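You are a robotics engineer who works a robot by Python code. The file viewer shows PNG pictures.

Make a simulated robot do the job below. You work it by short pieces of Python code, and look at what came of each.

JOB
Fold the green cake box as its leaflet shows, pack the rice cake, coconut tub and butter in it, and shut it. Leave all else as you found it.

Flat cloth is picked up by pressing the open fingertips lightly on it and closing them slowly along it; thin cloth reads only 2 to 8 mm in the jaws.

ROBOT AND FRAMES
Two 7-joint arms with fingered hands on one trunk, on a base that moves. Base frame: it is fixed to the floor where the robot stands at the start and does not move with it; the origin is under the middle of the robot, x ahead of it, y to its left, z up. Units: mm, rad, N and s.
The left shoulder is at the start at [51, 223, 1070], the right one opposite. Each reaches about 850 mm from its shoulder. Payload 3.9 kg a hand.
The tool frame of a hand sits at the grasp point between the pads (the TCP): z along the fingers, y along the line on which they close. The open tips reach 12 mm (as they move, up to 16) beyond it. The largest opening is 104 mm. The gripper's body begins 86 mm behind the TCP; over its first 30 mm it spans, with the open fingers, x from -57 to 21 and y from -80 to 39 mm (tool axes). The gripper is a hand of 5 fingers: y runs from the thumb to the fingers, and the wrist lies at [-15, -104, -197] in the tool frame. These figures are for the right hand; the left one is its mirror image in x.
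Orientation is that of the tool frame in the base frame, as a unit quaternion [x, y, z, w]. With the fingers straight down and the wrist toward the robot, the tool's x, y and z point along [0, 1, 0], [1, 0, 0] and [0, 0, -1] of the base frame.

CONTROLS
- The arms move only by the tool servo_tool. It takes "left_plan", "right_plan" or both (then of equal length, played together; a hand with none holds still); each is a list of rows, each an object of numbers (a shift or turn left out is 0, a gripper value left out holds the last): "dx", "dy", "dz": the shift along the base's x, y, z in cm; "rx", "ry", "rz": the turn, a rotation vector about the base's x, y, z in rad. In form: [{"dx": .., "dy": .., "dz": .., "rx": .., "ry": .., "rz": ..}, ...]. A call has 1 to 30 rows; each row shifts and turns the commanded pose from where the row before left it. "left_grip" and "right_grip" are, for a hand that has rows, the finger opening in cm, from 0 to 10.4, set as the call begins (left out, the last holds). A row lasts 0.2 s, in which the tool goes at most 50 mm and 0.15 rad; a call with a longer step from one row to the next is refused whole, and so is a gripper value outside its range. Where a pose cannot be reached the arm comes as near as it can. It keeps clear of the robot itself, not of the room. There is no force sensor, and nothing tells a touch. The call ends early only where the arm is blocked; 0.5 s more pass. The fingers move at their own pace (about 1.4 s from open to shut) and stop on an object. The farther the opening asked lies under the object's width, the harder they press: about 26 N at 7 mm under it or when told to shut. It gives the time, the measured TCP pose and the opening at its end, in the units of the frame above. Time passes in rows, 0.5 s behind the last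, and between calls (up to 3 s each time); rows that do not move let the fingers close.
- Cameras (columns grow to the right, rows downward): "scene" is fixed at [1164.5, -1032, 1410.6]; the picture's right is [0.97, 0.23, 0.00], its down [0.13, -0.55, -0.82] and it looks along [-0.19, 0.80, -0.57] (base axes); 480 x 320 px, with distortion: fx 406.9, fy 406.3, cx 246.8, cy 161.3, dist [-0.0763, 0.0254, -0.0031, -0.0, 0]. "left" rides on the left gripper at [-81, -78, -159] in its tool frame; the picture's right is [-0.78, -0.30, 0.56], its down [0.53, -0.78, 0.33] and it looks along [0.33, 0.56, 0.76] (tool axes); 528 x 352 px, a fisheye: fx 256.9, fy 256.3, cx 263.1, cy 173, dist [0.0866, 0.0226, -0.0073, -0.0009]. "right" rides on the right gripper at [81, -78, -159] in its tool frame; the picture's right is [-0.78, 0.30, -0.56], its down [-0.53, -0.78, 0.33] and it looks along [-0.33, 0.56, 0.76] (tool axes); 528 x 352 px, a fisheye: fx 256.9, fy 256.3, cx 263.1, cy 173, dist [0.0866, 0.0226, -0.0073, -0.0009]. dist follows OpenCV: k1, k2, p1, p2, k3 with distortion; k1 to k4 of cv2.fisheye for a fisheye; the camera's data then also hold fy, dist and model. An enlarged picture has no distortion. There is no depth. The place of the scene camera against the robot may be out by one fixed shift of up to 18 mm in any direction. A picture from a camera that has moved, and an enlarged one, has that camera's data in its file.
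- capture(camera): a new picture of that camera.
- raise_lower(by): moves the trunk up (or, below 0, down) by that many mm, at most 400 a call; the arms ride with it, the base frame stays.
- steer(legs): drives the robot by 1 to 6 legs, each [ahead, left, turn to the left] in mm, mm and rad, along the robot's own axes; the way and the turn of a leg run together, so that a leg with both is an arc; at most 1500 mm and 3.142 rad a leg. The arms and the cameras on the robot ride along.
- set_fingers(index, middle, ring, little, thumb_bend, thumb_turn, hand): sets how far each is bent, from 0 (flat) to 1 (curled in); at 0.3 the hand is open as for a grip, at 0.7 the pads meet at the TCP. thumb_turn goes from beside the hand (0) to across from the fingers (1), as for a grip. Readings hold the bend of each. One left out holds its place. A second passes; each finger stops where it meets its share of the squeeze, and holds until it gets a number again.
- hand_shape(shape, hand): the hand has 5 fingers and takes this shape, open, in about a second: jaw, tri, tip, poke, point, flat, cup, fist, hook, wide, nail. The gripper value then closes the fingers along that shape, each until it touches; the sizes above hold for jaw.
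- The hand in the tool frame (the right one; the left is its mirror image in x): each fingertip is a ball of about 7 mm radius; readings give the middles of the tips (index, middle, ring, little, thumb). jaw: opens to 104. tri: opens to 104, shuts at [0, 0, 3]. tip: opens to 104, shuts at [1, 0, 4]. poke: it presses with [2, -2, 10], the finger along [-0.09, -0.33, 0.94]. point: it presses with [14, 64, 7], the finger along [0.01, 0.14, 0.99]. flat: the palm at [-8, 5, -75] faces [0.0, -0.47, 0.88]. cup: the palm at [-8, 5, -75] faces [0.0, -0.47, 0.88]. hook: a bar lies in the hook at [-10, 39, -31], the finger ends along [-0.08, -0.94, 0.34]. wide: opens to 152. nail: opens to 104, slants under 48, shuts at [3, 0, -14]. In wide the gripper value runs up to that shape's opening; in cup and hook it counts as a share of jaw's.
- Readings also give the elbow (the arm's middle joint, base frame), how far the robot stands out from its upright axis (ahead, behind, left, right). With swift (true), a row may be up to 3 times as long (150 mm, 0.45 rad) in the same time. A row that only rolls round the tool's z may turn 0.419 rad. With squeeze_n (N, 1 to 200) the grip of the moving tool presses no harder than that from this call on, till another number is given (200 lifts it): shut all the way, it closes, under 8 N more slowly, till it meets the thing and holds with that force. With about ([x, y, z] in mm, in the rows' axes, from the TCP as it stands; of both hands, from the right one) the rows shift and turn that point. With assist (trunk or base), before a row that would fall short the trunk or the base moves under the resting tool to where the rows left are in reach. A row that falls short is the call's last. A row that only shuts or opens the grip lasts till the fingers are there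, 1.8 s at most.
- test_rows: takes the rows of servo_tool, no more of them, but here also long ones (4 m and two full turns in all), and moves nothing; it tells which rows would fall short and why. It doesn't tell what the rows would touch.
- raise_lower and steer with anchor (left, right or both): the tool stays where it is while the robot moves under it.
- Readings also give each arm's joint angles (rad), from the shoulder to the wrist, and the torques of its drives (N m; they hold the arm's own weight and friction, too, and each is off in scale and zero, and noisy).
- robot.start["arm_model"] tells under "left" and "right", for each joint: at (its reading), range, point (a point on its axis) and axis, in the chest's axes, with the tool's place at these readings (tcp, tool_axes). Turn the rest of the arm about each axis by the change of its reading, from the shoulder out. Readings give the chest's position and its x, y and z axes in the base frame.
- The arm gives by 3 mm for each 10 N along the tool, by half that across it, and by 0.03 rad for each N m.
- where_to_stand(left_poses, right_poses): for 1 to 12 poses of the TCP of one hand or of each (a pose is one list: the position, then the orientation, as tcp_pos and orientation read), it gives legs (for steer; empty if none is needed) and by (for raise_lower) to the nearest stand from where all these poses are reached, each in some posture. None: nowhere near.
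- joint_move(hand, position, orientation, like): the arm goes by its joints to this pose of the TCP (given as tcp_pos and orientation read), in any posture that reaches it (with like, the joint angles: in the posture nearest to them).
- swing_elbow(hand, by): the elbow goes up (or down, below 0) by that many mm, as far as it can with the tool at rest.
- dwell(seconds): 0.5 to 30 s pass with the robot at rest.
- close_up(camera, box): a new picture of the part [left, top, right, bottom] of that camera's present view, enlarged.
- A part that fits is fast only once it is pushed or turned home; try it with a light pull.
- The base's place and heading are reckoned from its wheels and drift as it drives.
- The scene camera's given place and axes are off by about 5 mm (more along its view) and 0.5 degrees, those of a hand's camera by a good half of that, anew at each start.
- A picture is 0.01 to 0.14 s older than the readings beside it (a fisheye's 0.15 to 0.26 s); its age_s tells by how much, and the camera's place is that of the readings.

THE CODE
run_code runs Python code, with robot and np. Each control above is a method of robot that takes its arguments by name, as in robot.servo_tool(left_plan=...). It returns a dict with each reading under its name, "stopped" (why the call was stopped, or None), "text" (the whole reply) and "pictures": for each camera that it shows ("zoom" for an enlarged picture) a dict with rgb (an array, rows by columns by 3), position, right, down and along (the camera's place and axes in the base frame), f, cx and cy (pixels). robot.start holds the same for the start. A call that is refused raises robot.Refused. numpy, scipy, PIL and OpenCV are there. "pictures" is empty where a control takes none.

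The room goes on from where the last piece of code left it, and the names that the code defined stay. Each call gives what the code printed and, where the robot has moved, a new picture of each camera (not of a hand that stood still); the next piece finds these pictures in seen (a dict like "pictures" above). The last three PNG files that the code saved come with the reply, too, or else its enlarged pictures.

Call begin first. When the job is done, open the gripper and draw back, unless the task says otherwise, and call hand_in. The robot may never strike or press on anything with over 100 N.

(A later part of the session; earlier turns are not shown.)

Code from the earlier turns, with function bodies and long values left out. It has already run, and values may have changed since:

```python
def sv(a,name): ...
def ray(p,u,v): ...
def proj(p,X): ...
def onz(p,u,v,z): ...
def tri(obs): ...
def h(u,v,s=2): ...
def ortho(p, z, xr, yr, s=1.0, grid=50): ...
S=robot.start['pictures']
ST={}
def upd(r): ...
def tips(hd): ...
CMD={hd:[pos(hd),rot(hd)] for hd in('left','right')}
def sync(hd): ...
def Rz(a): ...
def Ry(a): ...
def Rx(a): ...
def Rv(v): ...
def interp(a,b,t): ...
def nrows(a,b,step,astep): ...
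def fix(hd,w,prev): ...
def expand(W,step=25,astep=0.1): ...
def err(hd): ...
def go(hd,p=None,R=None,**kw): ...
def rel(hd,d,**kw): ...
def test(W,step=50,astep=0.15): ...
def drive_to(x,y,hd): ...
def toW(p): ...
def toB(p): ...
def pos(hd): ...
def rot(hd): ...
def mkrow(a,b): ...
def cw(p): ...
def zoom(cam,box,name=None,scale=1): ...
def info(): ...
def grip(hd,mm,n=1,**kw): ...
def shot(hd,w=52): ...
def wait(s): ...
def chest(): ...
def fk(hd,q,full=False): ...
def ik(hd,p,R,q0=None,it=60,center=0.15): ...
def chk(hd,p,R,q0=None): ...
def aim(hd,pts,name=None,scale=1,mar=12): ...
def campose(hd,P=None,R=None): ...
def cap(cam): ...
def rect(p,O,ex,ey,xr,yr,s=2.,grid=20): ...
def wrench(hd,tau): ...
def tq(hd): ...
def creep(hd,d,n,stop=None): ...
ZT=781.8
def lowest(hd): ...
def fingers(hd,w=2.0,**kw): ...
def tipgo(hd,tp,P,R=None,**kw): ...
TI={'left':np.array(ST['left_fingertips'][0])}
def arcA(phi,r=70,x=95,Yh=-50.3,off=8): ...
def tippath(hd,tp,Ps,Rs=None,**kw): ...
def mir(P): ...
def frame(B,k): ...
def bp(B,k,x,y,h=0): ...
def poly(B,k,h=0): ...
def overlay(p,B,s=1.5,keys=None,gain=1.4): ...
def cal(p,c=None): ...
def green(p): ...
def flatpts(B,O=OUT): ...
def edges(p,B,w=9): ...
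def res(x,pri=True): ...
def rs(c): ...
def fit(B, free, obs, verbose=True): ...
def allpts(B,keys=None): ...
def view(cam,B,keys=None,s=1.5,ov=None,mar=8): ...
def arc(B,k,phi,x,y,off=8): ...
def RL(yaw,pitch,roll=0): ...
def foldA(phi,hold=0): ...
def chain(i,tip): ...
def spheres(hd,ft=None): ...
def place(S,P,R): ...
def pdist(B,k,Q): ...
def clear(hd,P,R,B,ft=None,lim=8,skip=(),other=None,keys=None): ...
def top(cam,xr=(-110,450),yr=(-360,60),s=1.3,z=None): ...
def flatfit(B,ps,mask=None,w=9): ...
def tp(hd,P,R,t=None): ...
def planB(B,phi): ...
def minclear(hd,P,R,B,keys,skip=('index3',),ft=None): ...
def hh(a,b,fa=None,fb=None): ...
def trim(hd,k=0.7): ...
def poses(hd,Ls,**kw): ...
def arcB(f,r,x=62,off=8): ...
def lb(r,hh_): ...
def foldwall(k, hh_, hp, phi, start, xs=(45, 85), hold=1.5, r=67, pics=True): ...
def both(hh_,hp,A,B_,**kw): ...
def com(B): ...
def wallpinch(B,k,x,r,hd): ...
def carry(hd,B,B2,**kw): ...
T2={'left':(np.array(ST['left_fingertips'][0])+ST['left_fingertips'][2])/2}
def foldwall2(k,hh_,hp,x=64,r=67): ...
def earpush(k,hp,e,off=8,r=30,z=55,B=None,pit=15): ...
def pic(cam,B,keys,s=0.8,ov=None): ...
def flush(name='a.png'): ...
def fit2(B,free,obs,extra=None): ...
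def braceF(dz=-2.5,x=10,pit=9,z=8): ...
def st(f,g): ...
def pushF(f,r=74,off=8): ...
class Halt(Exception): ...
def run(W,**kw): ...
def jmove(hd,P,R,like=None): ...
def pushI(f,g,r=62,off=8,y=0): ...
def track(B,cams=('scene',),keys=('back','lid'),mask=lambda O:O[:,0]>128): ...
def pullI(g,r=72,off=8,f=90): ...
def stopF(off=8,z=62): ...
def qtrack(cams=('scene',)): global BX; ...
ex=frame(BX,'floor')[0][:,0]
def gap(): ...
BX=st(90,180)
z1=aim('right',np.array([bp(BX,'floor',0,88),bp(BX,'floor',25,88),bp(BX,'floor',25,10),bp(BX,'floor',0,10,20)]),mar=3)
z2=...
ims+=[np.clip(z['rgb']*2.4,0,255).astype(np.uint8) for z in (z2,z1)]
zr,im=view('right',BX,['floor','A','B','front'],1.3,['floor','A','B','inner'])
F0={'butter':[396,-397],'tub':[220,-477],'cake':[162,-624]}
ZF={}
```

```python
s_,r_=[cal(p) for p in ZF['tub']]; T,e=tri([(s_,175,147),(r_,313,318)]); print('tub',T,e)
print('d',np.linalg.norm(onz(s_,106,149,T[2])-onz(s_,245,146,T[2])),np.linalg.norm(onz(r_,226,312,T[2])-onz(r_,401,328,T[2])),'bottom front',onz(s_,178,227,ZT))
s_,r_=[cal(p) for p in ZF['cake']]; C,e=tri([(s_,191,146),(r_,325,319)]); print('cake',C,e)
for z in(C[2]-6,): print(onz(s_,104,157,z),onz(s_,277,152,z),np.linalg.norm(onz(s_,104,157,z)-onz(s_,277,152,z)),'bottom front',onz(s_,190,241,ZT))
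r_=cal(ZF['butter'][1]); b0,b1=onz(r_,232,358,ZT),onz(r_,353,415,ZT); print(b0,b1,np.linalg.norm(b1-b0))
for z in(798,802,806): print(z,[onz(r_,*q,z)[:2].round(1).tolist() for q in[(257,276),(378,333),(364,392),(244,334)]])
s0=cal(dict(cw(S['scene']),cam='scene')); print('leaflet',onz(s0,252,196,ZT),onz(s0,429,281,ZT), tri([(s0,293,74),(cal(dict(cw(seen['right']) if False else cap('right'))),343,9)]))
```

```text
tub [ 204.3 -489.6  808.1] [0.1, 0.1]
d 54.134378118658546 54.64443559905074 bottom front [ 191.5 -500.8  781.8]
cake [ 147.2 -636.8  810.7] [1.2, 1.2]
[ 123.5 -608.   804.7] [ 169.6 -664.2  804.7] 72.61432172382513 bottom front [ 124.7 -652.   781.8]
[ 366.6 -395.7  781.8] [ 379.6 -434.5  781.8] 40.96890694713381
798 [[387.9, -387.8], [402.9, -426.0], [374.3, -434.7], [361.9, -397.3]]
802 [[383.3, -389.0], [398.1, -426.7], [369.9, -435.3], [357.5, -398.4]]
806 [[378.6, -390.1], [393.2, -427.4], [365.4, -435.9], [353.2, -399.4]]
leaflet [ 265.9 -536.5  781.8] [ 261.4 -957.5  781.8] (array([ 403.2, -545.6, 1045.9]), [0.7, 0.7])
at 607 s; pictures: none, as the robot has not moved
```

```python
go('right',[20,-520,980],RL(25,0))
rel('left',[-5,25,130],quiet=True)
go('left',[80,30,960],RL(-72,0))
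upd(robot.hand_shape(shape='jaw',hand='left')); upd(robot.hand_shape(shape='point',hand='right')); wait(3.5)
fingers('right',w=2,index=0); grip('left',44); grip('left',44,4); print(ST['left_bend'])
qtrack()
def frontpinch(B,y=-8,z=72): return bp(B,'floor',3.5,y,z),RL(B['th'],0)
P,R=frontpinch(BX); chk('left',P,R)
go('left',P+[0,0,60],R); trim('left'); go('left',P,R,step=15)
grip('left',0,1,squeeze_n=15); grip('left',0,2); print(ST['left_finger_gap'],ST['left_fingertips'])
qtrack()
```

```text
right at [  20.5 -520.5  978.9] err [ 0.5 -0.5 -1.1] deg [ 0.2 -0.1  0.1]
left at [ 79.3  30.1 962.3] err [-0.7  0.1  2.3] deg [ 0.1 -0.  -0.1]
right [0.0, 1.0, 1.0, 1.0, 0.99, 0.87] [[12.5, 95.9, -25.8], [-9.2, -6.7, -57.4], [-24.0, -10.1, -63.0], [-36.9, -10.3, -67.1], [18.4, 30.6, -27.0]]
[0.53, 0.53, 0.53, 0.53, 0.53, 1.0]
box 105.0 -44.4 -74.1
left [ 98.3 -49.9 854.8] e 0.0 margin 0.86 q [0.95, 0.73, -0.99, 1.58, 1.49, -1.15, -0.68] elbow [-162.3  229.9 1031. ]
left at [ 98.7 -51.3 917. ] err [ 0.4 -1.3  2.2] deg [ 0.1 -0.  -0.4]
left at [ 98.1 -50.7 853.9] err [-0.2 -0.7 -0.9] deg [ 0.1 -0.2  0.2]
3.6 [[-5.5, 5.7, 4.5], [10.2, 5.9, 3.0], [27.5, 4.4, 0.1], [43.4, 4.0, -11.4], [0.2, -12.9, 2.7]]
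box 102.6 -38.2 -70.4
at 630 s; pictures: scene, right, left, 568_zoom.png, 573_zoom.png
```

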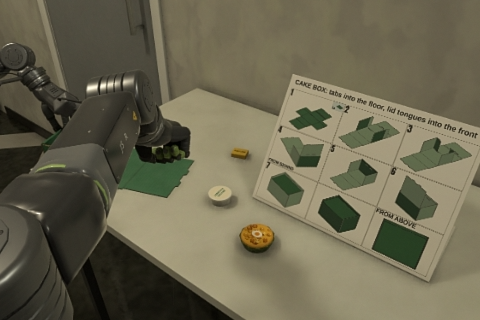

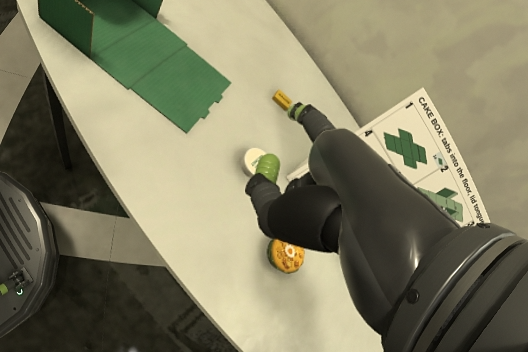

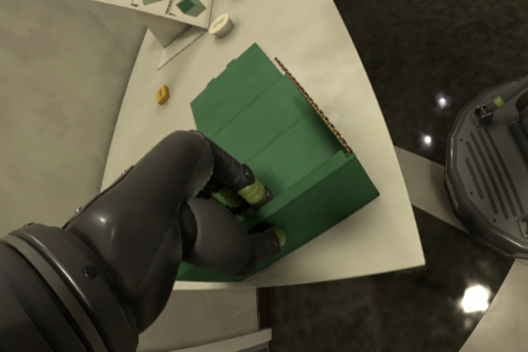

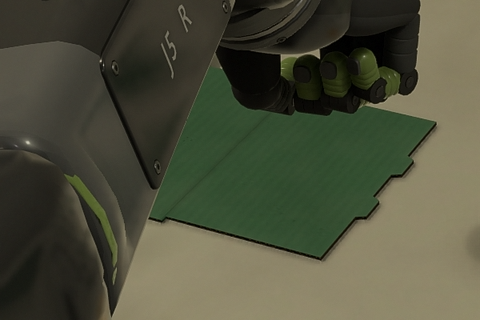

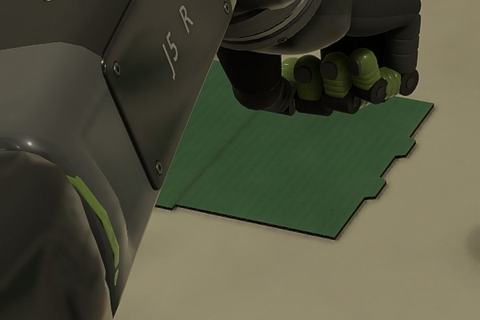

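```python
B2=dict(BX,x=106,y=-62,th=-96); B3=dict(BX,x=102,y=-110,th=-119)
carry('left',BX,B2,step=10,astep=0.06); carry('left',B2,B3,step=10,astep=0.06); BX=dict(B3,th=-116)
grip('left',44,1); grip('left',44,1)
rel('left',[0,0,75],step=15)
z1=pic('left',BX,['floor','A','B','back','lid'],1.2); z2=pic('right',BX,['floor','A','B','back','lid'],1.2); flush()
```

```text
left at [ 95.8 -68.6 854.7] err [-1.2  2.1 -0.1] deg [ 0.1  0.2 -0.1]
left at [  89.8 -111.8  854.6] err [-0.5  2.7 -0.2] deg [0.  0.2 0.3]
left at [  89.9 -111.7  928.9] err [-0.5  2.8 -0.9] deg [0.  0.2 0.5]
at 637 s; pictures: scene, left, a.png
```

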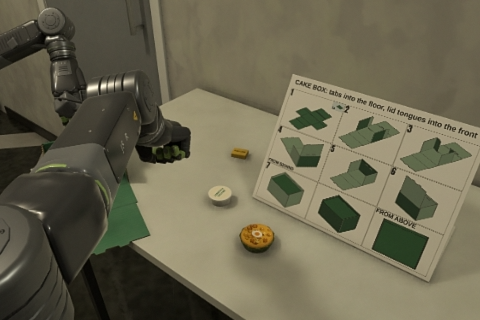

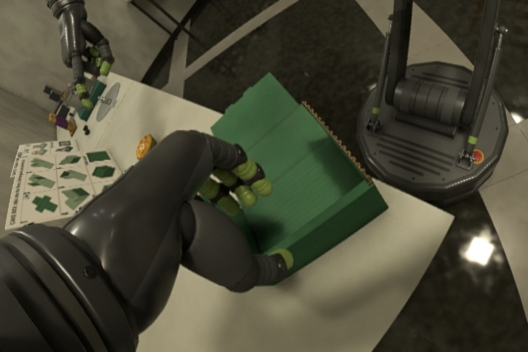

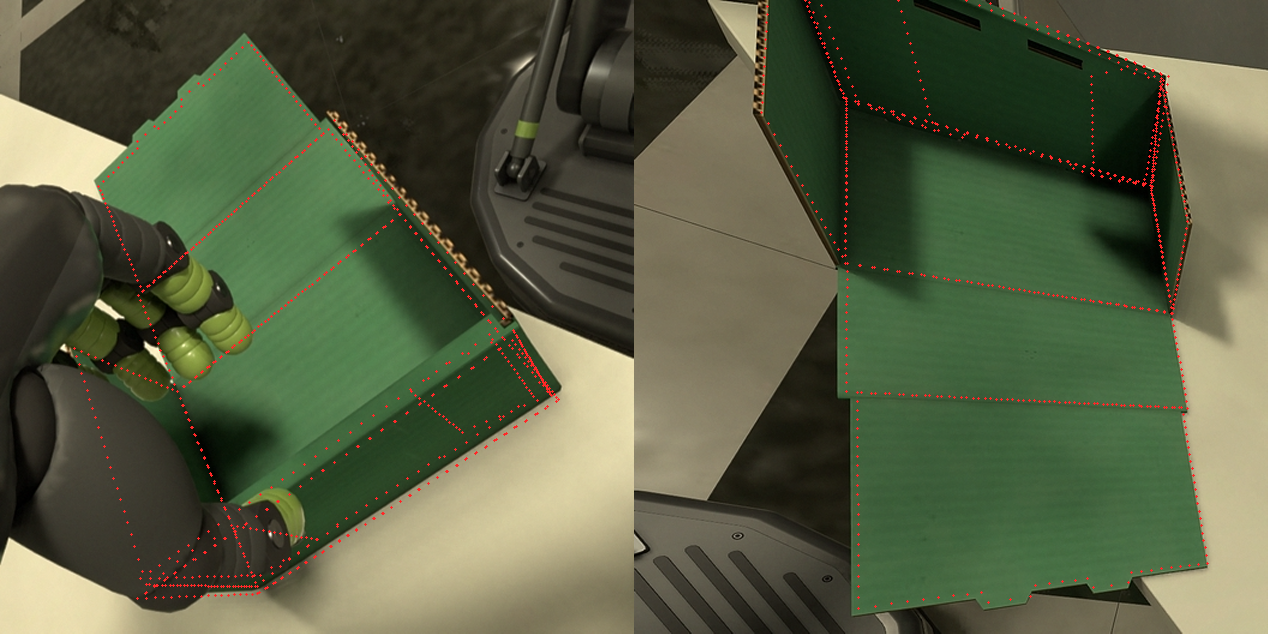

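```python
o=634
BX=fit2(BX,['x','y','th','A','B'],[(z1,1.2,'lid',331,-81,244,34,1),(z1,1.2,'lid',331,81,95,181,1),(z1,1.2,'B',127,-176.3,331,113),(z1,1.2,'B',3,-176.3,508,325),(z1,1.2,'floor',0,-86.7,561,391),
(z2,1.2,'lid',331,-81,852-o,614,1),(z2,1.2,'lid',331,81,1207-o,566,1),(z2,1.2,'back',211,-85,838-o,397,1),(z2,1.2,'back',211,85,1187-o,411,1),(z2,1.2,'floor',127,-85.5,838-o,266),(z2,1.2,'floor',127,85.5,1172-o,313),(z2,1.2,'A',127,176.3,1190-o,222),(z2,1.2,'B',127,-176.3,757-o,113)])
rel('left',[0,0,30],quiet=True)
upd(robot.hand_shape(shape='point',hand='left')); wait(3)
fingers('left',w=4,index=0,ring=0); fingers('left',w=2,index=0,ring=0)
T2['left']=(np.array(ST['left_fingertips'][0])+ST['left_fingertips'][2])/2; TI['right']=np.array(ST['right_fingertips'][0])
YB=-28
def braceK(dz=-2.5,x=118,pit=38): return tp('left',bp(BX,'floor',x,YB,8+dz),RL(BX['th'],pit),T2['left'])
def pushK(f,r=68,off=8): return tp('right',bp(dict(BX,back=f),'back',127+r,np.interp(f,[0,40],[-42,YB]),-off),RL(np.interp(f,[0,50],[35,BX['th']+175]),np.interp(f,[0,30,60,95],[-42,-22,-3,5])))
chk('left',*braceK()); print(clear('left',*braceK(),dict(BX,back=90),skip=('index3','ring3')))
q=None
for f in(-14,0,15,30,45,60,90):
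    q,e,m,el=ik('right',*pushK(f),q); print(f,round(e),round(m,2),np.round(q,1),clear('right',*pushK(f),dict(BX,back=max(f,0)),skip=('index3',),other=braceK(),lim=5),CMD and (pushK(f)[0]+pushK(f)[1]@TI['right']))
info()
```

```text
{'x': 98.5, 'y': -110.8, 'th': -115.8, 'A': 90.7, 'eA': 95.1, 'B': 89.0, 'eB': 99.8, 'front': 90, 'strip': 90.0, 'inner': 90.0} res [0.9 0.2 0.6 1.2 0.5 0.6 0.2 1.3 1.2 0.5 1.7 0.5 0.2]
left [0.0, 1.0, 0.28, 1.0, 0.99, 0.87] [[-12.6, 95.3, -25.4], [9.6, -7.4, -58.1], [29.8, 64.5, -12.2], [36.2, -9.9, -67.0], [-17.7, 31.7, -26.5]]
left [0.0, 1.0, 0.06, 1.0, 0.99, 0.87] [[-12.6, 95.3, -25.4], [9.6, -7.4, -58.1], [31.9, 92.0, -19.2], [36.2, -9.9, -67.0], [-17.7, 31.7, -26.5]]
left [  51.3 -121.8  828.4] e 0.0 margin 0.59 q [1.37, 0.34, -1.66, 1.56, 1.33, -1.42, -0.77] elbow [ -63.9  113.  1101.6]
['back-index2 0']
-14 0 0.63 [ 0.3  0.8 -1.5  1.7 -1.7 -0.7  2.4] [] [ -22.5 -264.5  758.6]
0 0 0.67 [ 0.3  0.9 -1.4  1.8 -1.7 -0.7  2.3] ['back-index2 -0', 'lid-index2 -0'] [ -24.2 -268.1  774.8]
15 0 0.57 [-0.1  0.9 -0.8  1.9 -1.1 -0.1  1.6] ['back-index2 1', 'lid-index2 1'] [ -19.3 -270.1  792.7]
30 0 0.46 [ 0.5  1.1 -1.3  2.1 -0.2 -0.2  1. ] ['back-index2 3', 'lid-index2 3'] [ -12.5 -268.1  809.9]
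45 0 0.41 [ 0.7  1.1 -1.3  2.1  0.8 -0.4  0.1] ['lid-index2 5'] [  -5.4 -261.3  825.2]
60 0 0.37 [ 0.7  1.  -1.1  2.1  1.  -0.8  0. ] [] [   0.2 -249.8  837.7]
90 0 0.39 [ 0.8  0.9 -1.2  2.1  1.  -1.1  0.1] ['index3-other index1 21'] [  14.5 -220.2  850.8]
robot [-392.9 -199.2    0. ] 0.3 chest [-408.6 -201.8 1178.2] [-293.0, 99.0]
left [  89.9 -113.2  958.8] elbow [ -79.   128.7 1061.6] q [1.187, 0.375, -0.864, 1.274, 1.67, -1.801, -1.286] fingers [0.0, 1.0, 0.06, 1.0, 0.99, 0.87]
right [  20.8 -520.6  978.1] elbow [-319.6 -746.1 1184.1] q [1.784, 1.482, -1.758, 2.145, 1.408, -0.922, 0.286] fingers [0.0, 1.0, 1.0, 1.0, 0.99, 0.87]
at 651 s; pictures: scene, left
```

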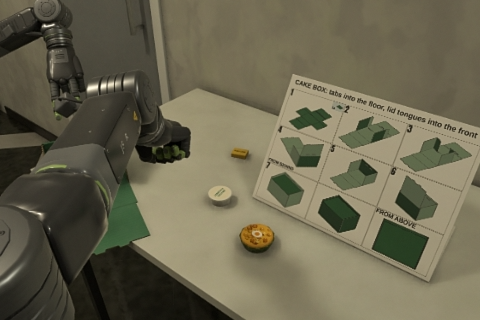

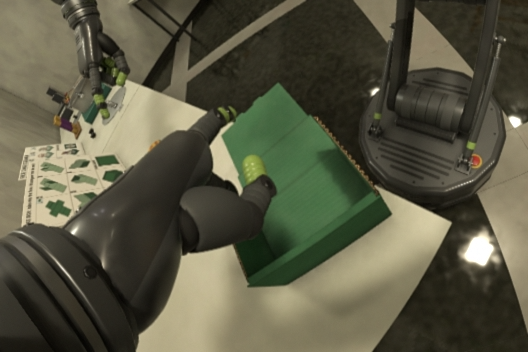

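```python
fingers('left',w=1,ring=0); T2['left']=(np.array(ST['left_fingertips'][0])+ST['left_fingertips'][2])/2
def pushK(f,r=68,off=8): return tp('right',bp(dict(BX,back=f),'back',127+r,np.interp(f,[0,40],[-48,YB]),-off),RL(BX['th']+178,np.interp(f,[0,30,60,95],[-42,-22,-3,5])))
P,R=pushK(-14)
APP=[(P+[-90,-170,200],RL(55,-20)),(P+[-90,-170,0],R),(P+[-50,-60,-5],R),(P,R)]
q=np.array([0.05,0.4,0.2,1.6,1.69,-1.05,-1.4])
for H in APP+[pushK(f) for f in(0,15,30,45,60,90)]:
    q=chk('right',*H,q); print('   ',clear('right',*H,BX,skip=('index3',),lim=5) if H[0][2]<700 or H in APP[:1] else '') if False else None
for H in APP: print(clear('right',*H,BX))
print(test({'right':APP+[pushK(f) for f in(0,15,30,45,60,90)]})['text'][:400])
```

```text
left [0.0, 1.0, 0.0, 1.0, 0.99, 0.87] [[-12.6, 95.3, -25.4], [9.6, -7.4, -58.1], [31.3, 98.0, -24.1], [36.2, -9.9, -67.0], [-17.7, 31.7, -26.5]]
right [-132.  -485.5  875.2] e 0.0 margin 0.23 q [-0.54, 0.54, 0.63, 2.28, 1.61, -1.32, -0.96] elbow [-503.7 -603.2  937.9]
right [-132.  -485.5  675.2] e 0.0 margin 0.53 q [-0.31, 0.37, 0.37, 1.34, 1.9, -1.47, -1.96] elbow [-455.4 -548.8  886.4]
right [ -92.  -375.5  670.2] e 0.0 margin 0.65 q [-0.27, 0.25, 0.17, 1.48, 1.79, -1.24, -1.88] elbow [-446.9 -507.7  869.7]
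right [ -42.  -315.5  675.2] e 0.0 margin 0.62 q [-0.15, 0.22, 0.01, 1.46, 1.73, -1.08, -1.81] elbow [-409.5 -494.6  859.4]
right [ -43.7 -319.1  691.5] e 0.0 margin 0.64 q [-0.17, 0.24, 0.01, 1.53, 1.73, -1.07, -1.75] elbow [-416.2 -501.7  862. ]
right [ -43.2 -334.2  720. ] e 0.0 margin 0.76 q [-0.19, 0.42, -0.11, 1.75, 1.57, -0.92, -1.41] elbow [-415.7 -556.6  880.9]
right [ -39.8 -343.3  750. ] e 0.0 margin 0.59 q [-0.1, 0.66, -0.29, 1.92, 1.37, -0.81, -0.99] elbow [-384.4 -619.4  914.4]
right [ -35.4 -345.   779.3] e 0.0 margin 0.48 q [0.11, 0.83, -0.5, 2.04, 1.17, -0.84, -0.57] elbow [-334.7 -658.   950.3]
right [ -32.8 -339.2  806.9] e 0.0 margin 0.41 q [0.42, 0.91, -0.77, 2.11, 1.06, -0.97, -0.24] elbow [-275.5 -672.5  985.1]
right [ -19.8 -312.2  831.5] e 0.0 margin 0.42 q [0.79, 0.85, -1.09, 2.09, 1.05, -1.09, -0.0] elbow [-205.4 -658.4 1017. ]
[]
[]
[]
['table-palm -3']
every row is in reach
right fingertips at the last pose, as now bent (base frame): [[639.0, -384.0, 849.0], [716.0, -452.0, 888.0], [730.0, -445.0, 894.0], [740.0, -437.0, 898.0], [673.0, -440.0, 855.0]]
at 653 s; pictures: scene
```

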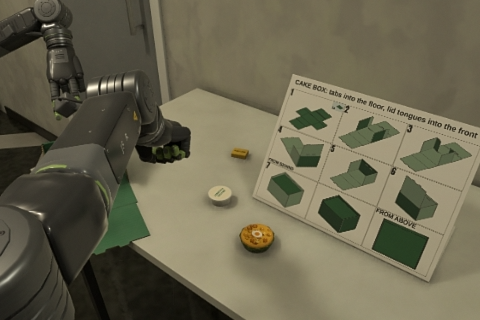

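```python
def pushK(f,r=68,off=8): return tp('right',bp(dict(BX,back=f),'back',127+r,np.interp(f,[0,40],[-48,YB]),-off),RL(np.interp(f,[15,60],[42,BX['th']+178]),np.interp(f,[0,30,60,95],[-42,-22,-3,5])))
P,R=pushK(-14)
APP=[(P+[-60,-200,230],RL(48,-20)),(P+[-70,-200,0],R),(P+[-45,-70,-8],R),(P,R)]
q=np.array([-0.4,0.54,0.5,2.2,1.61,-1.32,-0.96]); QS=[]
for H in APP+[pushK(f) for f in(0,15,30,45,60,90)]:
    q,e,m,el=ik('right',*H,q); QS.append(q); print(round(e),round(m,2),np.round(q,1),clear('right',*H,BX,skip=('index',),lim=8,keys=['floor','B']))
for t in np.linspace(0,1,5): print(clear('right',*interp(APP[0],APP[1],t),BX),clear('right',*interp(APP[1],APP[2],t),BX),end=' ')
q0=np.array(ST['right_joint angles']); print(np.array([fk('right',q0+(QS[0]-q0)*t)[0] for t in np.linspace(0,1,6)]))
```

```text
0 0.2 [-0.5  0.6  0.7  2.3  1.6 -1.3 -0.8] []
0 0.55 [-0.4  0.2  0.6  1.5  1.8 -1.3 -1.9] []
0 0.47 [-0.5  0.1  0.3  1.6  1.8 -1.  -1.9] []
0 0.5 [-0.4  0.1  0.   1.7  1.8 -0.7 -1.9] []
0 0.53 [-0.4  0.1  0.   1.7  1.7 -0.7 -1.8] []
0 0.56 [-0.3  0.6 -0.4  1.9  1.3 -0.2 -1. ] []
0 0.44 [-0.2  0.7 -0.4  2.1  1.  -0.5 -0.5] []
0 0.4 [ 0.1  0.9 -0.5  2.1  1.  -0.8 -0.3] []
0 0.41 [ 0.4  0.9 -0.8  2.1  1.1 -1.  -0.2] []
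0 0.42 [ 0.8  0.9 -1.1  2.1  1.  -1.1 -0. ] []
[] [] [] [] [] [] [] [] [] [] [[  19.3 -518.7  979.9]
 [  12.7 -435.5  977. ]
 [  -8.  -366.3  976.3]
 [ -26.9 -350.2  976.1]
 [ -50.2 -402.1  952.3]
 [-119.6 -507.3  905.2]]
at 653 s; pictures: none, as the robot has not moved
```

```python
jmove('right',*APP[0],QS[0])
go('right',*APP[1],quiet=True); go('right',*APP[2]); trim('right'); go('right',*APP[3],step=15); trim('right')
P2,R2=braceK(0,x=100)
go('left',P2+[0,0,130],R2); trim('left')
for d in(100,60,30): print(clear('left',P2+[0,0,d],R2,BX))
go('left',P2+[0,0,25],R2,step=15,quiet=True); go('left',*braceK(6,x=116),step=10); trim('left')
print(tips('left')[[0,2]],tips('right')[0])
z1=pic('left',BX,['floor','back'],1.1); flush()
```

```text
right at [-119.4 -507.4  905.2] [ 0.2 -0.1 -0. ] [-0.504, 0.55, 0.73, 2.314, 1.602, -1.339, -0.822]
right at [-103.6 -378.2  667.7] err [ 1.  -0.8  0.5] deg [-0.1  0.  -0.1]
right at [ -59.8 -307.9  676.1] err [-0.1 -0.5  0.9] deg [-0.1 -0.   0. ]
left at [  59.1 -100.4  960.1] err [-2.1  1.9 -0.7] deg [-0.3  0.   0.4]
[]
[]
[]
left at [  54.5 -117.4  837.3] err [ 0.3 -0.7  0.5] deg [ 0.2 -0.3 -0.2]
[[   5.4 -193.5  796.2]
 [  42.6 -213.7  795.6]] [ -28.3 -262.6  759.4]
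at 669 s; pictures: scene, right, left, a.png
```

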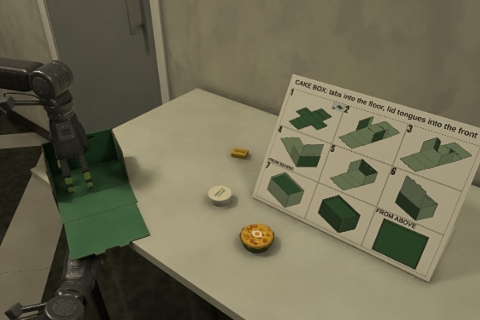

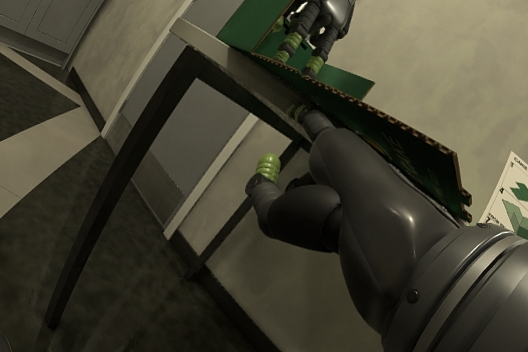

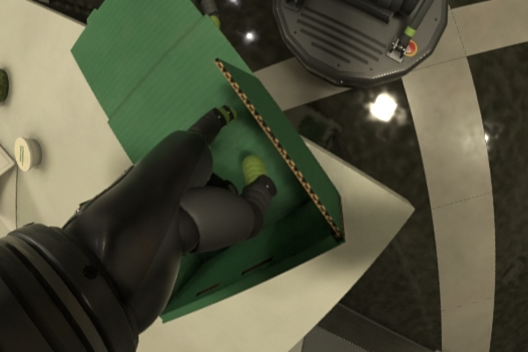

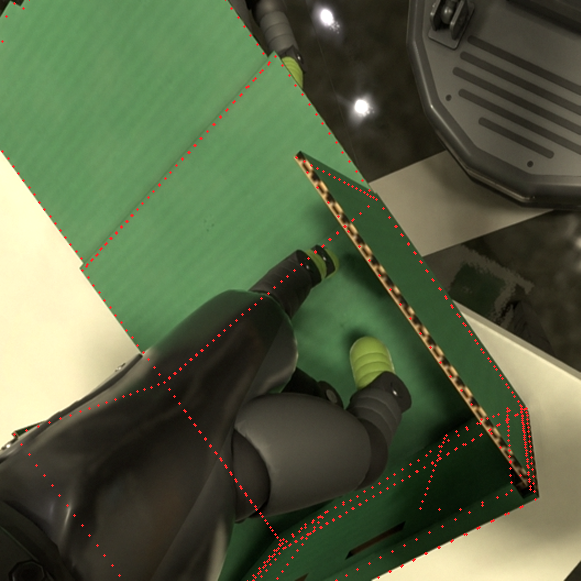

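```python
tl=tq('left'); tr=tq('right')
go('left',*braceK(-2.5),step=5,quiet=True)
poses('right',[pushK(f) for f in(0,10,20,30,42,54,66,78,88,95)],step=10,astep=0.08)
print(tips('right')[0],tips('left')[[0,2]],wrench('left',tq('left')-tl))
z1=pic('left',dict(BX,back=90),['floor','back','B'],1.0); z2=pic('right',dict(BX,back=90),['back','B'],1.0)
wait(2)
poses('right',[pushK(f,off=o) for f,o in((80,8),(65,10),(50,16),(45,30))],step=10,quiet=True)
go('left',*braceK(10,x=110),step=5,quiet=True)
z3=pic('scene',dict(BX,back=57),['floor','back','lid','A','B'],1.2); flush()
```

```text
right at [ -17.4 -309.4  833.7] err [-0.  -2.3 -0.2] deg [ 0.4 -0.3 -0.4]
[  14.6 -217.9  850.5] [[   2.4 -188.9  789. ]
 [  42.  -211.2  787.6]] [2.8 3.9 5.7]
at 682 s; pictures: scene, right, left, a.png
```

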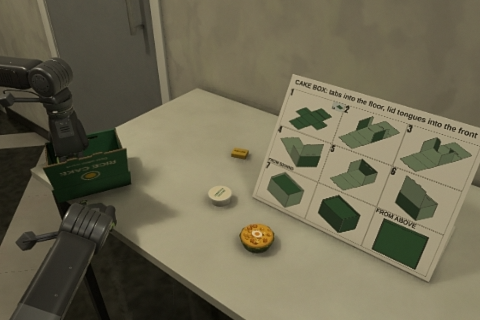

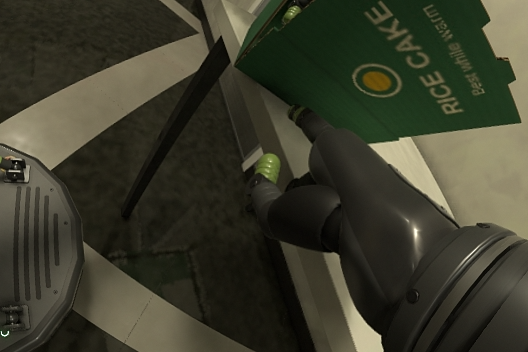

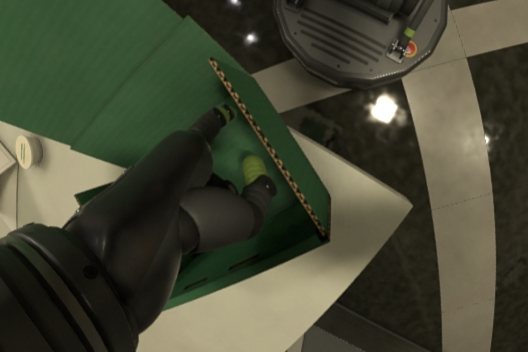

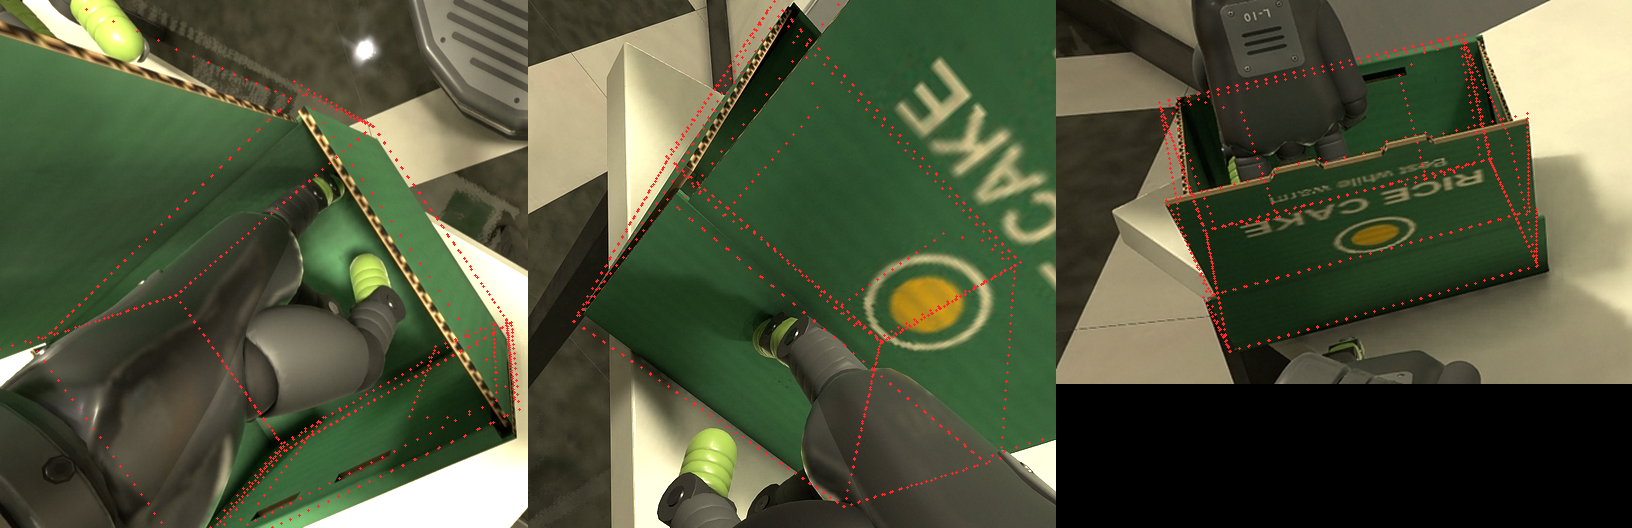

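```python
ex=frame(BX,'floor')[0][:,0]
rel('left',-ex*10+[0,0,130],step=18)
rel('right',ex*70+[-15,0,-10],quiet=True)
go('right',CMD['right'][0]+[0,-90,130],RL(50,-5))
go('left',bp(BX,'floor',-10,-8,165),RL(BX['th']+8,0))
upd(robot.hand_shape(shape='jaw',hand='left')); upd(robot.hand_shape(shape='jaw',hand='right')); wait(4); grip('left',44); grip('left',44,4)
BX.update(back=55,lid=5)
z1=pic('left',BX,['floor','A','B','back','lid'],1.2); z2=pic('scene',BX,['floor','A','B','back','lid'],1.5); flush()
```

```text
left at [  61.3 -102.4  969.4] err [ 0.2 -0.1 -1.4] deg [-0.3  0.1 -0.2]
right at [ -97.7 -505.6  882.7] err [-0.5  2.4 -1. ] deg [ 0.1  0.2 -0.1]
left at [ 93.9 -97.3 945.3] err [-1.8  1.  -2.5] deg [-0.3  0.3 -0.1]
at 699 s; pictures: scene, right, left, a.png
```

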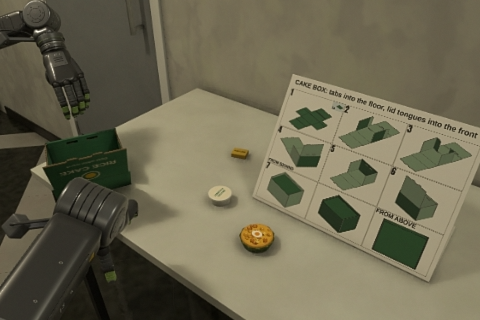

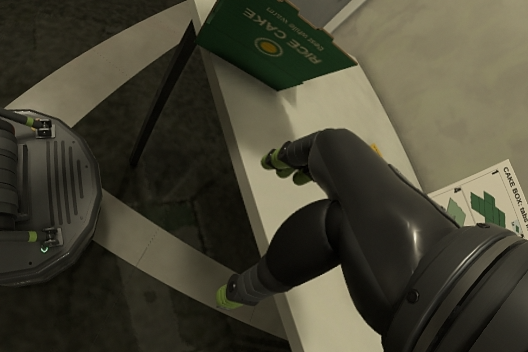

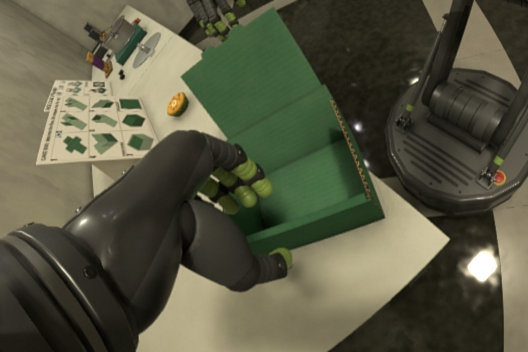

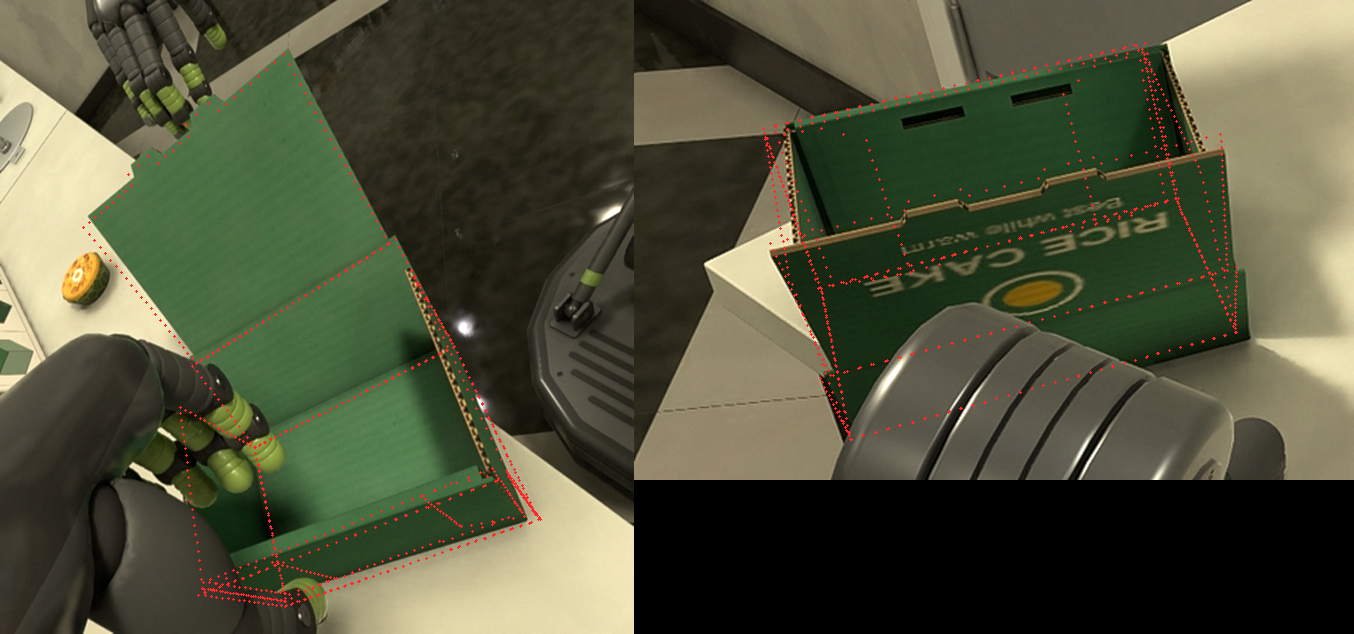

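```python
o=634
BX=fit2(BX,['x','y','th','back','lid'],[(z1,1.2,'lid',331,-81,289,50),(z1,1.2,'lid',331,81,89,218),(z1,1.2,'back',211,-85,396,236),(z1,1.2,'B',127,-176.3,408,267),(z1,1.2,'B',3,-176.3,489,476),(z1,1.2,'floor',0,-86.7,526,519),
(z2,1.5,'lid',331,-81,771-o,252),(z2,1.5,'lid',331,81,1223-o,151),(z2,1.5,'front',-92,-86.7,787-o,125),(z2,1.5,'front',-92,86.7,1166-o,45),(z2,1.5,'floor',127,85.5,1249-o,339),(z2,1.5,'back',211,85,1245-o,270),(z2,1.5,'back',211,-85,821-o,375)])
P,R=frontpinch(BX)
go('left',P+[0,0,50],R); trim('left'); go('left',P,R,step=15)
grip('left',0,1,squeeze_n=15); grip('left',0,2)
B2=dict(BX,x=140,y=-110,th=-106); carry('left',BX,B2,step=10,astep=0.06); BX=dict(B2,th=-103)
grip('left',44,1); grip('left',44,1)
rel('left',[0,0,80],step=15)
go('left',[70,30,960],RL(-60,-5))
z1=pic('left',BX,['floor','A','B','back','lid'],1.2); z2=pic('scene',BX,['floor','A','B','back','lid'],1.5); flush()
```

```text
{'x': 102.8, 'y': -118.8, 'th': -118.2, 'A': 90.7, 'eA': 95.1, 'B': 89.0, 'eB': 99.8, 'front': 90, 'strip': 90.0, 'inner': 90.0, 'back': 56.5, 'lid': 1.1} res [0.6 1.6 1.3 1.8 1.5 0.7 0.6 0.7 0.7 0.7 0.3 0.8 1.3]
left at [  93.4 -115.9  904.5] err [-0.7  2.2 -0.3] deg [ 0.   0.3 -0.3]
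left at [  95.3 -119.5  852.9] err [ 1.2 -1.4 -1.9] deg [ 0.   0.3 -0.2]
left at [ 132.9 -111.3  855.2] err [ 1.6 -0.1  0.4] deg [-0.1 -0.3  0.1]
left at [ 132.1 -111.3  934.8] err [ 0.8 -0.1  0. ] deg [ 0.  -0.5  0.1]
left at [ 70.1  29.5 958.5] err [ 0.1 -0.5 -1.5] deg [ 0.3 -0.1  0.2]
at 714 s; pictures: scene, left, a.png
```

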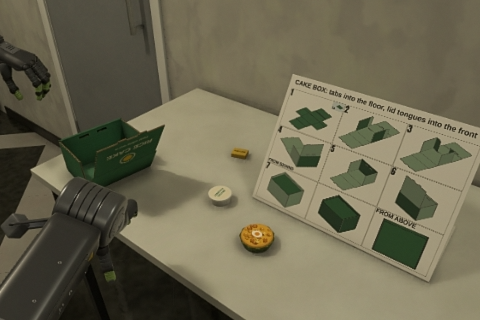

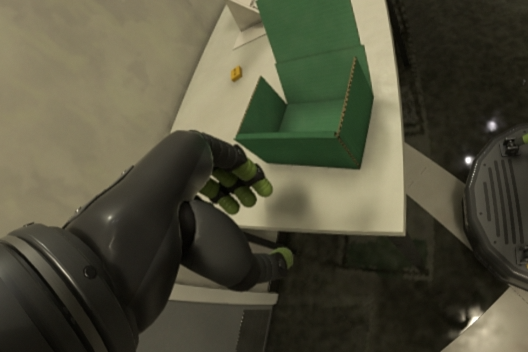

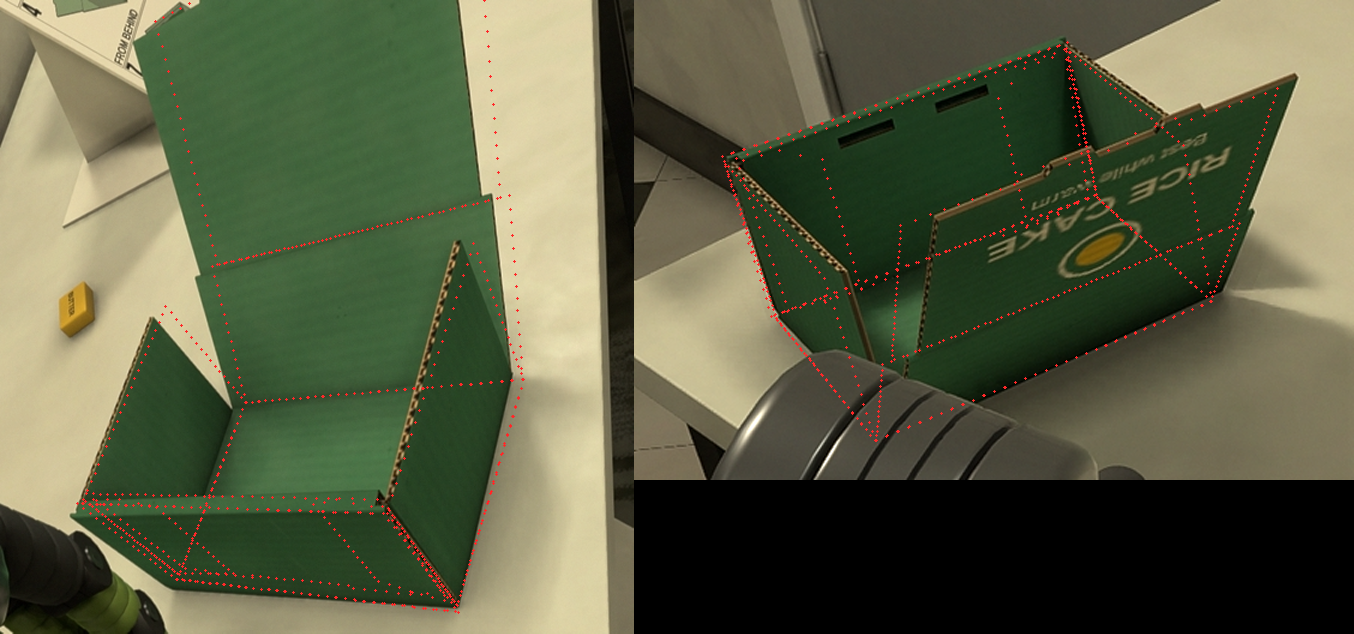

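```python
BX=fit2(BX,['x','y','th','back','lid'],[(z1,1.2,'lid',331,81,134,41),(z1,1.2,'back',211,-85,492,194),(z1,1.2,'back',211,85,196,276),(z1,1.2,'B',127,-176.3,458,241),(z1,1.2,'A',127,176.3,152,318),(z1,1.2,'floor',0,-86.7,458,606),(z1,1.2,'front',-92,86.7,71,515),(z1,1.2,'floor',127,-85.5,513,376),
(z2,1.5,'lid',331,-81,935-o,216),(z2,1.5,'lid',331,81,1297-o,75),(z2,1.5,'front',-92,-86.7,725-o,158),(z2,1.5,'front',-92,86.7,1063-o,38),(z2,1.5,'floor',127,85.5,1222-o,291),(z2,1.5,'B',127,-176.3,846-o,271)])
go('right',[0,-500,990],RL(20,-5))
upd(robot.hand_shape(shape='tri',hand='right'))
upd(robot.steer(legs=[[90,0,0]])); sync('left'); sync('right')
go('left',[100,50,960],RL(-55,-5))
grip('right',50); grip('right',50,5); print(ST['right_fingertips'])
chk('right',[386,-410,795],RL(19,0))
go('right',[330,-425,900],RL(19,0)); info()
zb=aim('right',np.array([[386+i,-410+j,790] for i in(-45,45) for j in(-45,45)]),mar=0)
zs2=aim('scene',np.array([[386+i,-410+j,790] for i in(-45,45) for j in(-45,45)]),mar=0)
ims+=[rect(cal(zb),[0,0,ZT+14],[1,0,0],[0,1,0],(340,430),(-455,-365),5,10),zs2['rgb']]; flush()
```

```text
{'x': 140.2, 'y': -107.9, 'th': -100.1, 'A': 90.7, 'eA': 95.1, 'B': 89.0, 'eB': 99.8, 'front': 90, 'strip': 90.0, 'inner': 90.0, 'back': 55.7, 'lid': 2.2} res [0.7 0.8 0.8 0.2 0.5 0.6 0.3 1.3 0.5 0.3 0.6 0.3 1.7 1.6]
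right at [  -1.9 -497.4  989.1] err [-1.9  2.6 -0.9] deg [ 0.2 -0.1 -0.2]
left at [ 98.4  50.1 959. ] err [-1.6  0.1 -1. ] deg [-0.1  0.1  0. ]
[[7.0, 31.2, 3.6], [-8.5, 32.1, 4.0], [-25.0, -7.4, -55.0], [-36.3, -7.8, -61.7], [-0.1, -33.3, 2.9]]
right [ 386. -410.  795.] e 353.3 margin 0.00 q [-1.15, 2.57, 0.33, 1.06, 0.4, 0.12, 2.12] elbow [ -14.4 -594.7 1264.3]
NOTE ['right hand out of reach, approached as far as the arm can: row 11 (row 11: joint 1, 2 at its end (1 is at the shoulder); short by 17.0 mm and 0.0 rad)']
right was off by [-15.3  -3.7   6.1] now [ 314.7 -428.7  906.1]
Traceback (most recent call last):
  File "code116", line 10, in <module>
    go('right',[330,-425,900],RL(19,0)); info()
    ~~^^^^^^^^^^^^^^^^^^^^^^^^^^^^^^^^^
  File "code10", line 47, in go
    def go(hd,p=None,R=None,**kw): return run({hd:[(p,R)]},**kw)
                                          ~~~^^^^^^^^^^^^^^^^^^^
  File "code89", line 5, in run
    if not _run(W,**kw): raise Halt('move failed')
                         ^^^^^^^^^^^^^^^^^^^^^^^^^
Halt: move failed
at 728 s; pictures: scene, right, left
```

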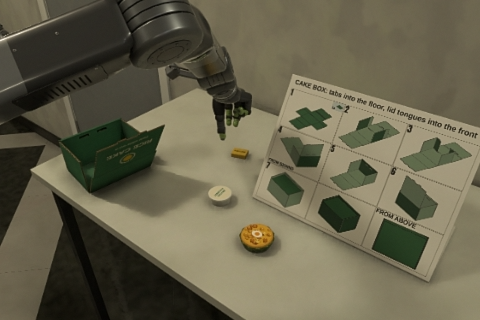

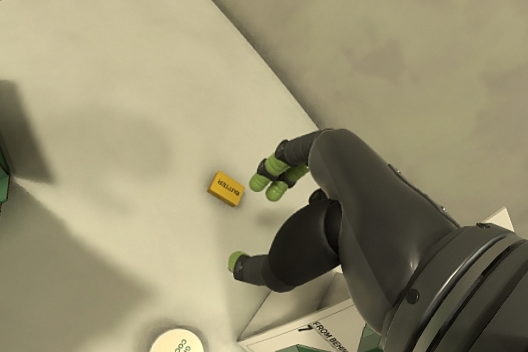

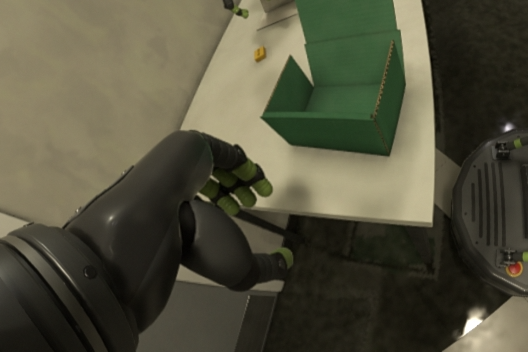

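```python
go('right',[120,-500,1040],RL(15,-10)); info()
Pt,Rt=np.array([130,-500,1040.]),RL(15,-10)
qt=chk('right',Pt,Rt,[1.2,0.8,-1.1,1.9,0.9,-1.2,0.6]); q0=np.array(ST['right_joint angles'])
print(np.array([fk('right',q0+(qt-q0)*t)[0] for t in np.linspace(0,1,7)]))
```

```text
right at [ 119.3 -501.2 1039.3] err [-0.7 -1.2 -0.7] deg [ 0.4  0.2 -0.1]
robot [-298.8 -202.7    0. ] 0.4 chest [-319.5 -201.3 1179.8] [-292.0, 99.0]
left [ 99.2  50.2 960. ] elbow [-201.9  338.  1123. ] q [0.871, 1.319, -0.841, 2.093, 1.641, -0.956, -0.319] jaw [0.53, 0.53, 0.53, 0.53, 0.54, 1.0]
right [ 119.3 -501.2 1039.3] elbow [-242.6 -746.3 1239.6] q [-0.229, 1.754, 0.319, 2.276, 1.241, -0.803, 0.721] tri [0.51, 0.51, 0.95, 0.96, 0.51, 1.0]
right [ 130. -500. 1040.] e 0.0 margin 0.27 q [1.11, 1.45, -0.91, 2.24, 1.2, -1.04, 0.61] elbow [-223.7 -745.9 1163.7]
[[ 117.9 -500.6 1041.9]
 [ 116.3 -520.2 1042.6]
 [ 115.5 -530.2 1041.2]
 [ 116.6 -531.3 1038.9]
 [ 119.8 -525.  1037.3]
 [ 124.5 -513.7 1037.4]
 [ 130.  -500.  1040. ]]
at 732 s; pictures: scene, right
```

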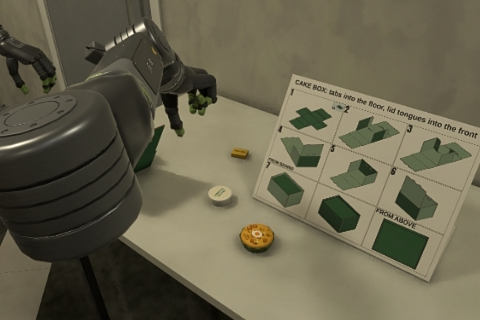

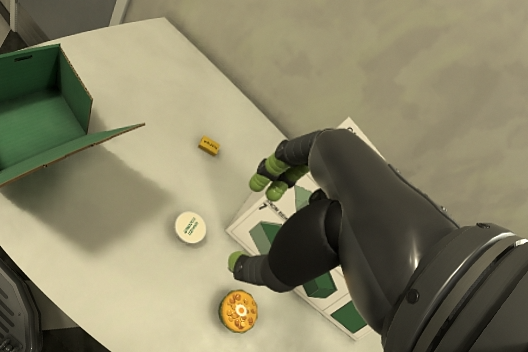

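```python
jmove('right',Pt,Rt,qt)
chk('right',[386,-410,795],RL(19,0))
go('right',[330,-425,900],RL(19,0)); info()
zb=aim('right',np.array([[386+i,-410+j,790] for i in(-45,45) for j in(-45,45)]),mar=0)
go('right',[378,-412,850],RL(19,0)); trim('right')
zb2=aim('right',np.array([[386+i,-410+j,790] for i in(-45,45) for j in(-45,45)]),mar=0)
ims+=[rect(cal(z),[0,0,ZT+15],[1,0,0],[0,1,0],(340,430),(-455,-365),5,10) for z in(zb,zb2)]; flush()
```

```text
right at [ 130.3 -502.  1040.4] [ 0.3 -2.   0.4] [0.981, 1.435, -0.782, 2.243, 1.18, -1.047, 0.6]
right [ 386. -410.  795.] e 0.0 margin 0.67 q [1.09, 0.34, -0.97, 0.7, 1.02, -0.81, -0.11] elbow [  -1.2 -517.  1040.3]
right at [ 331.3 -424.3  900.4] err [1.3 0.7 0.4] deg [-0.1  0.5 -0.1]
robot [-298.8 -202.7    0. ] 0.4 chest [-319.9 -199.9 1183.3] [-299.0, 93.0]
left [ 99.8  49.1 959. ] elbow [-201.2  332.4 1127. ] q [0.846, 1.314, -0.834, 2.089, 1.63, -0.949, -0.325] jaw [0.53, 0.53, 0.53, 0.53, 0.54, 1.0]
right [ 331.3 -424.3  900.4] elbow [ -32.2 -602.5 1062.7] q [1.11, 0.639, -0.979, 1.297, 0.995, -1.086, 0.206] tri [0.51, 0.51, 0.95, 0.96, 0.51, 1.0]
right at [ 379.7 -411.6  849.9] err [ 1.7  0.4 -0.1] deg [-0.   0.1 -0.2]
at 739 s; pictures: scene, right, a.png
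```

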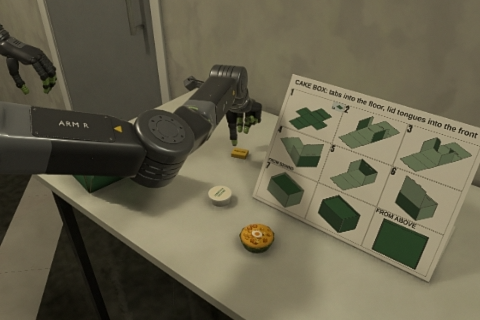

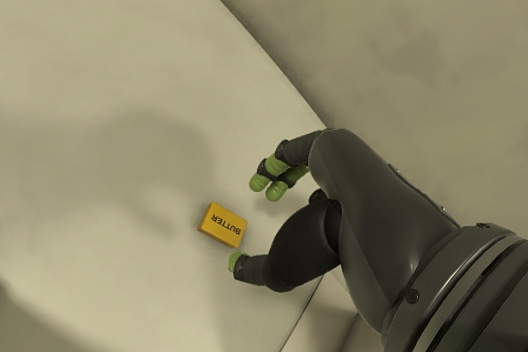

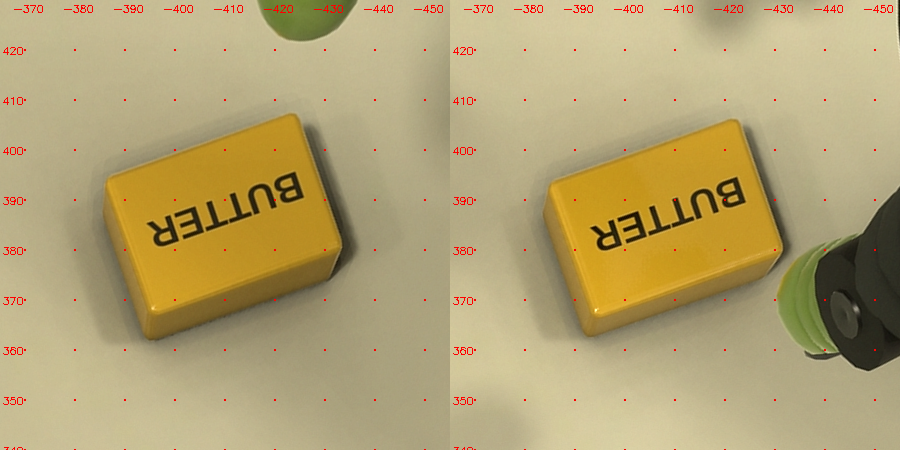

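```python
grip('right',42); grip('right',42,2)
go('right',[386.5,-408,812],RL(18.5,0),step=15); trim('right')
go('right',[386.5,-408,ZT+12.5],step=6)
print(tips('right')[[0,1,4]])
grip('right',0,1,squeeze_n=7); grip('right',0,2); print(ST['right_finger_gap'],ST['right_fingertips'])
GZ=pos('right')[2]-ZT
rel('right',[0,0,30],step=8); print(ST['right_finger_gap'])
z1=aim('right',pos('right')+np.array([[-35,-35,0],[35,35,0],[-35,35,0],[35,-35,0]]),mar=0); ims+=[z1['rgb']]; flush()
```

```text
right at [ 385.8 -407.7  812.6] err [-0.7  0.3  0.6] deg [0.1 0.1 0.3]
right at [ 386.8 -408.8  794.2] err [ 0.3 -0.8 -0.1] deg [-0.1  0.   0.2]
[[ 410.  -392.9  789.3]
 [ 417.  -407.8  791.3]
 [ 360.8 -418.2  791.8]]
26.5 [[8.4, 20.7, 3.7], [-8.5, 20.2, 3.2], [-24.6, -5.8, -63.7], [-37.3, -5.6, -68.6], [-0.4, -21.1, 2.8]]
right at [ 387.3 -408.1  823.3] err [ 0.8 -0.1 -1. ] deg [-0.1  0.   0.1]
26.5
at 746 s; pictures: scene, right, a.png
```

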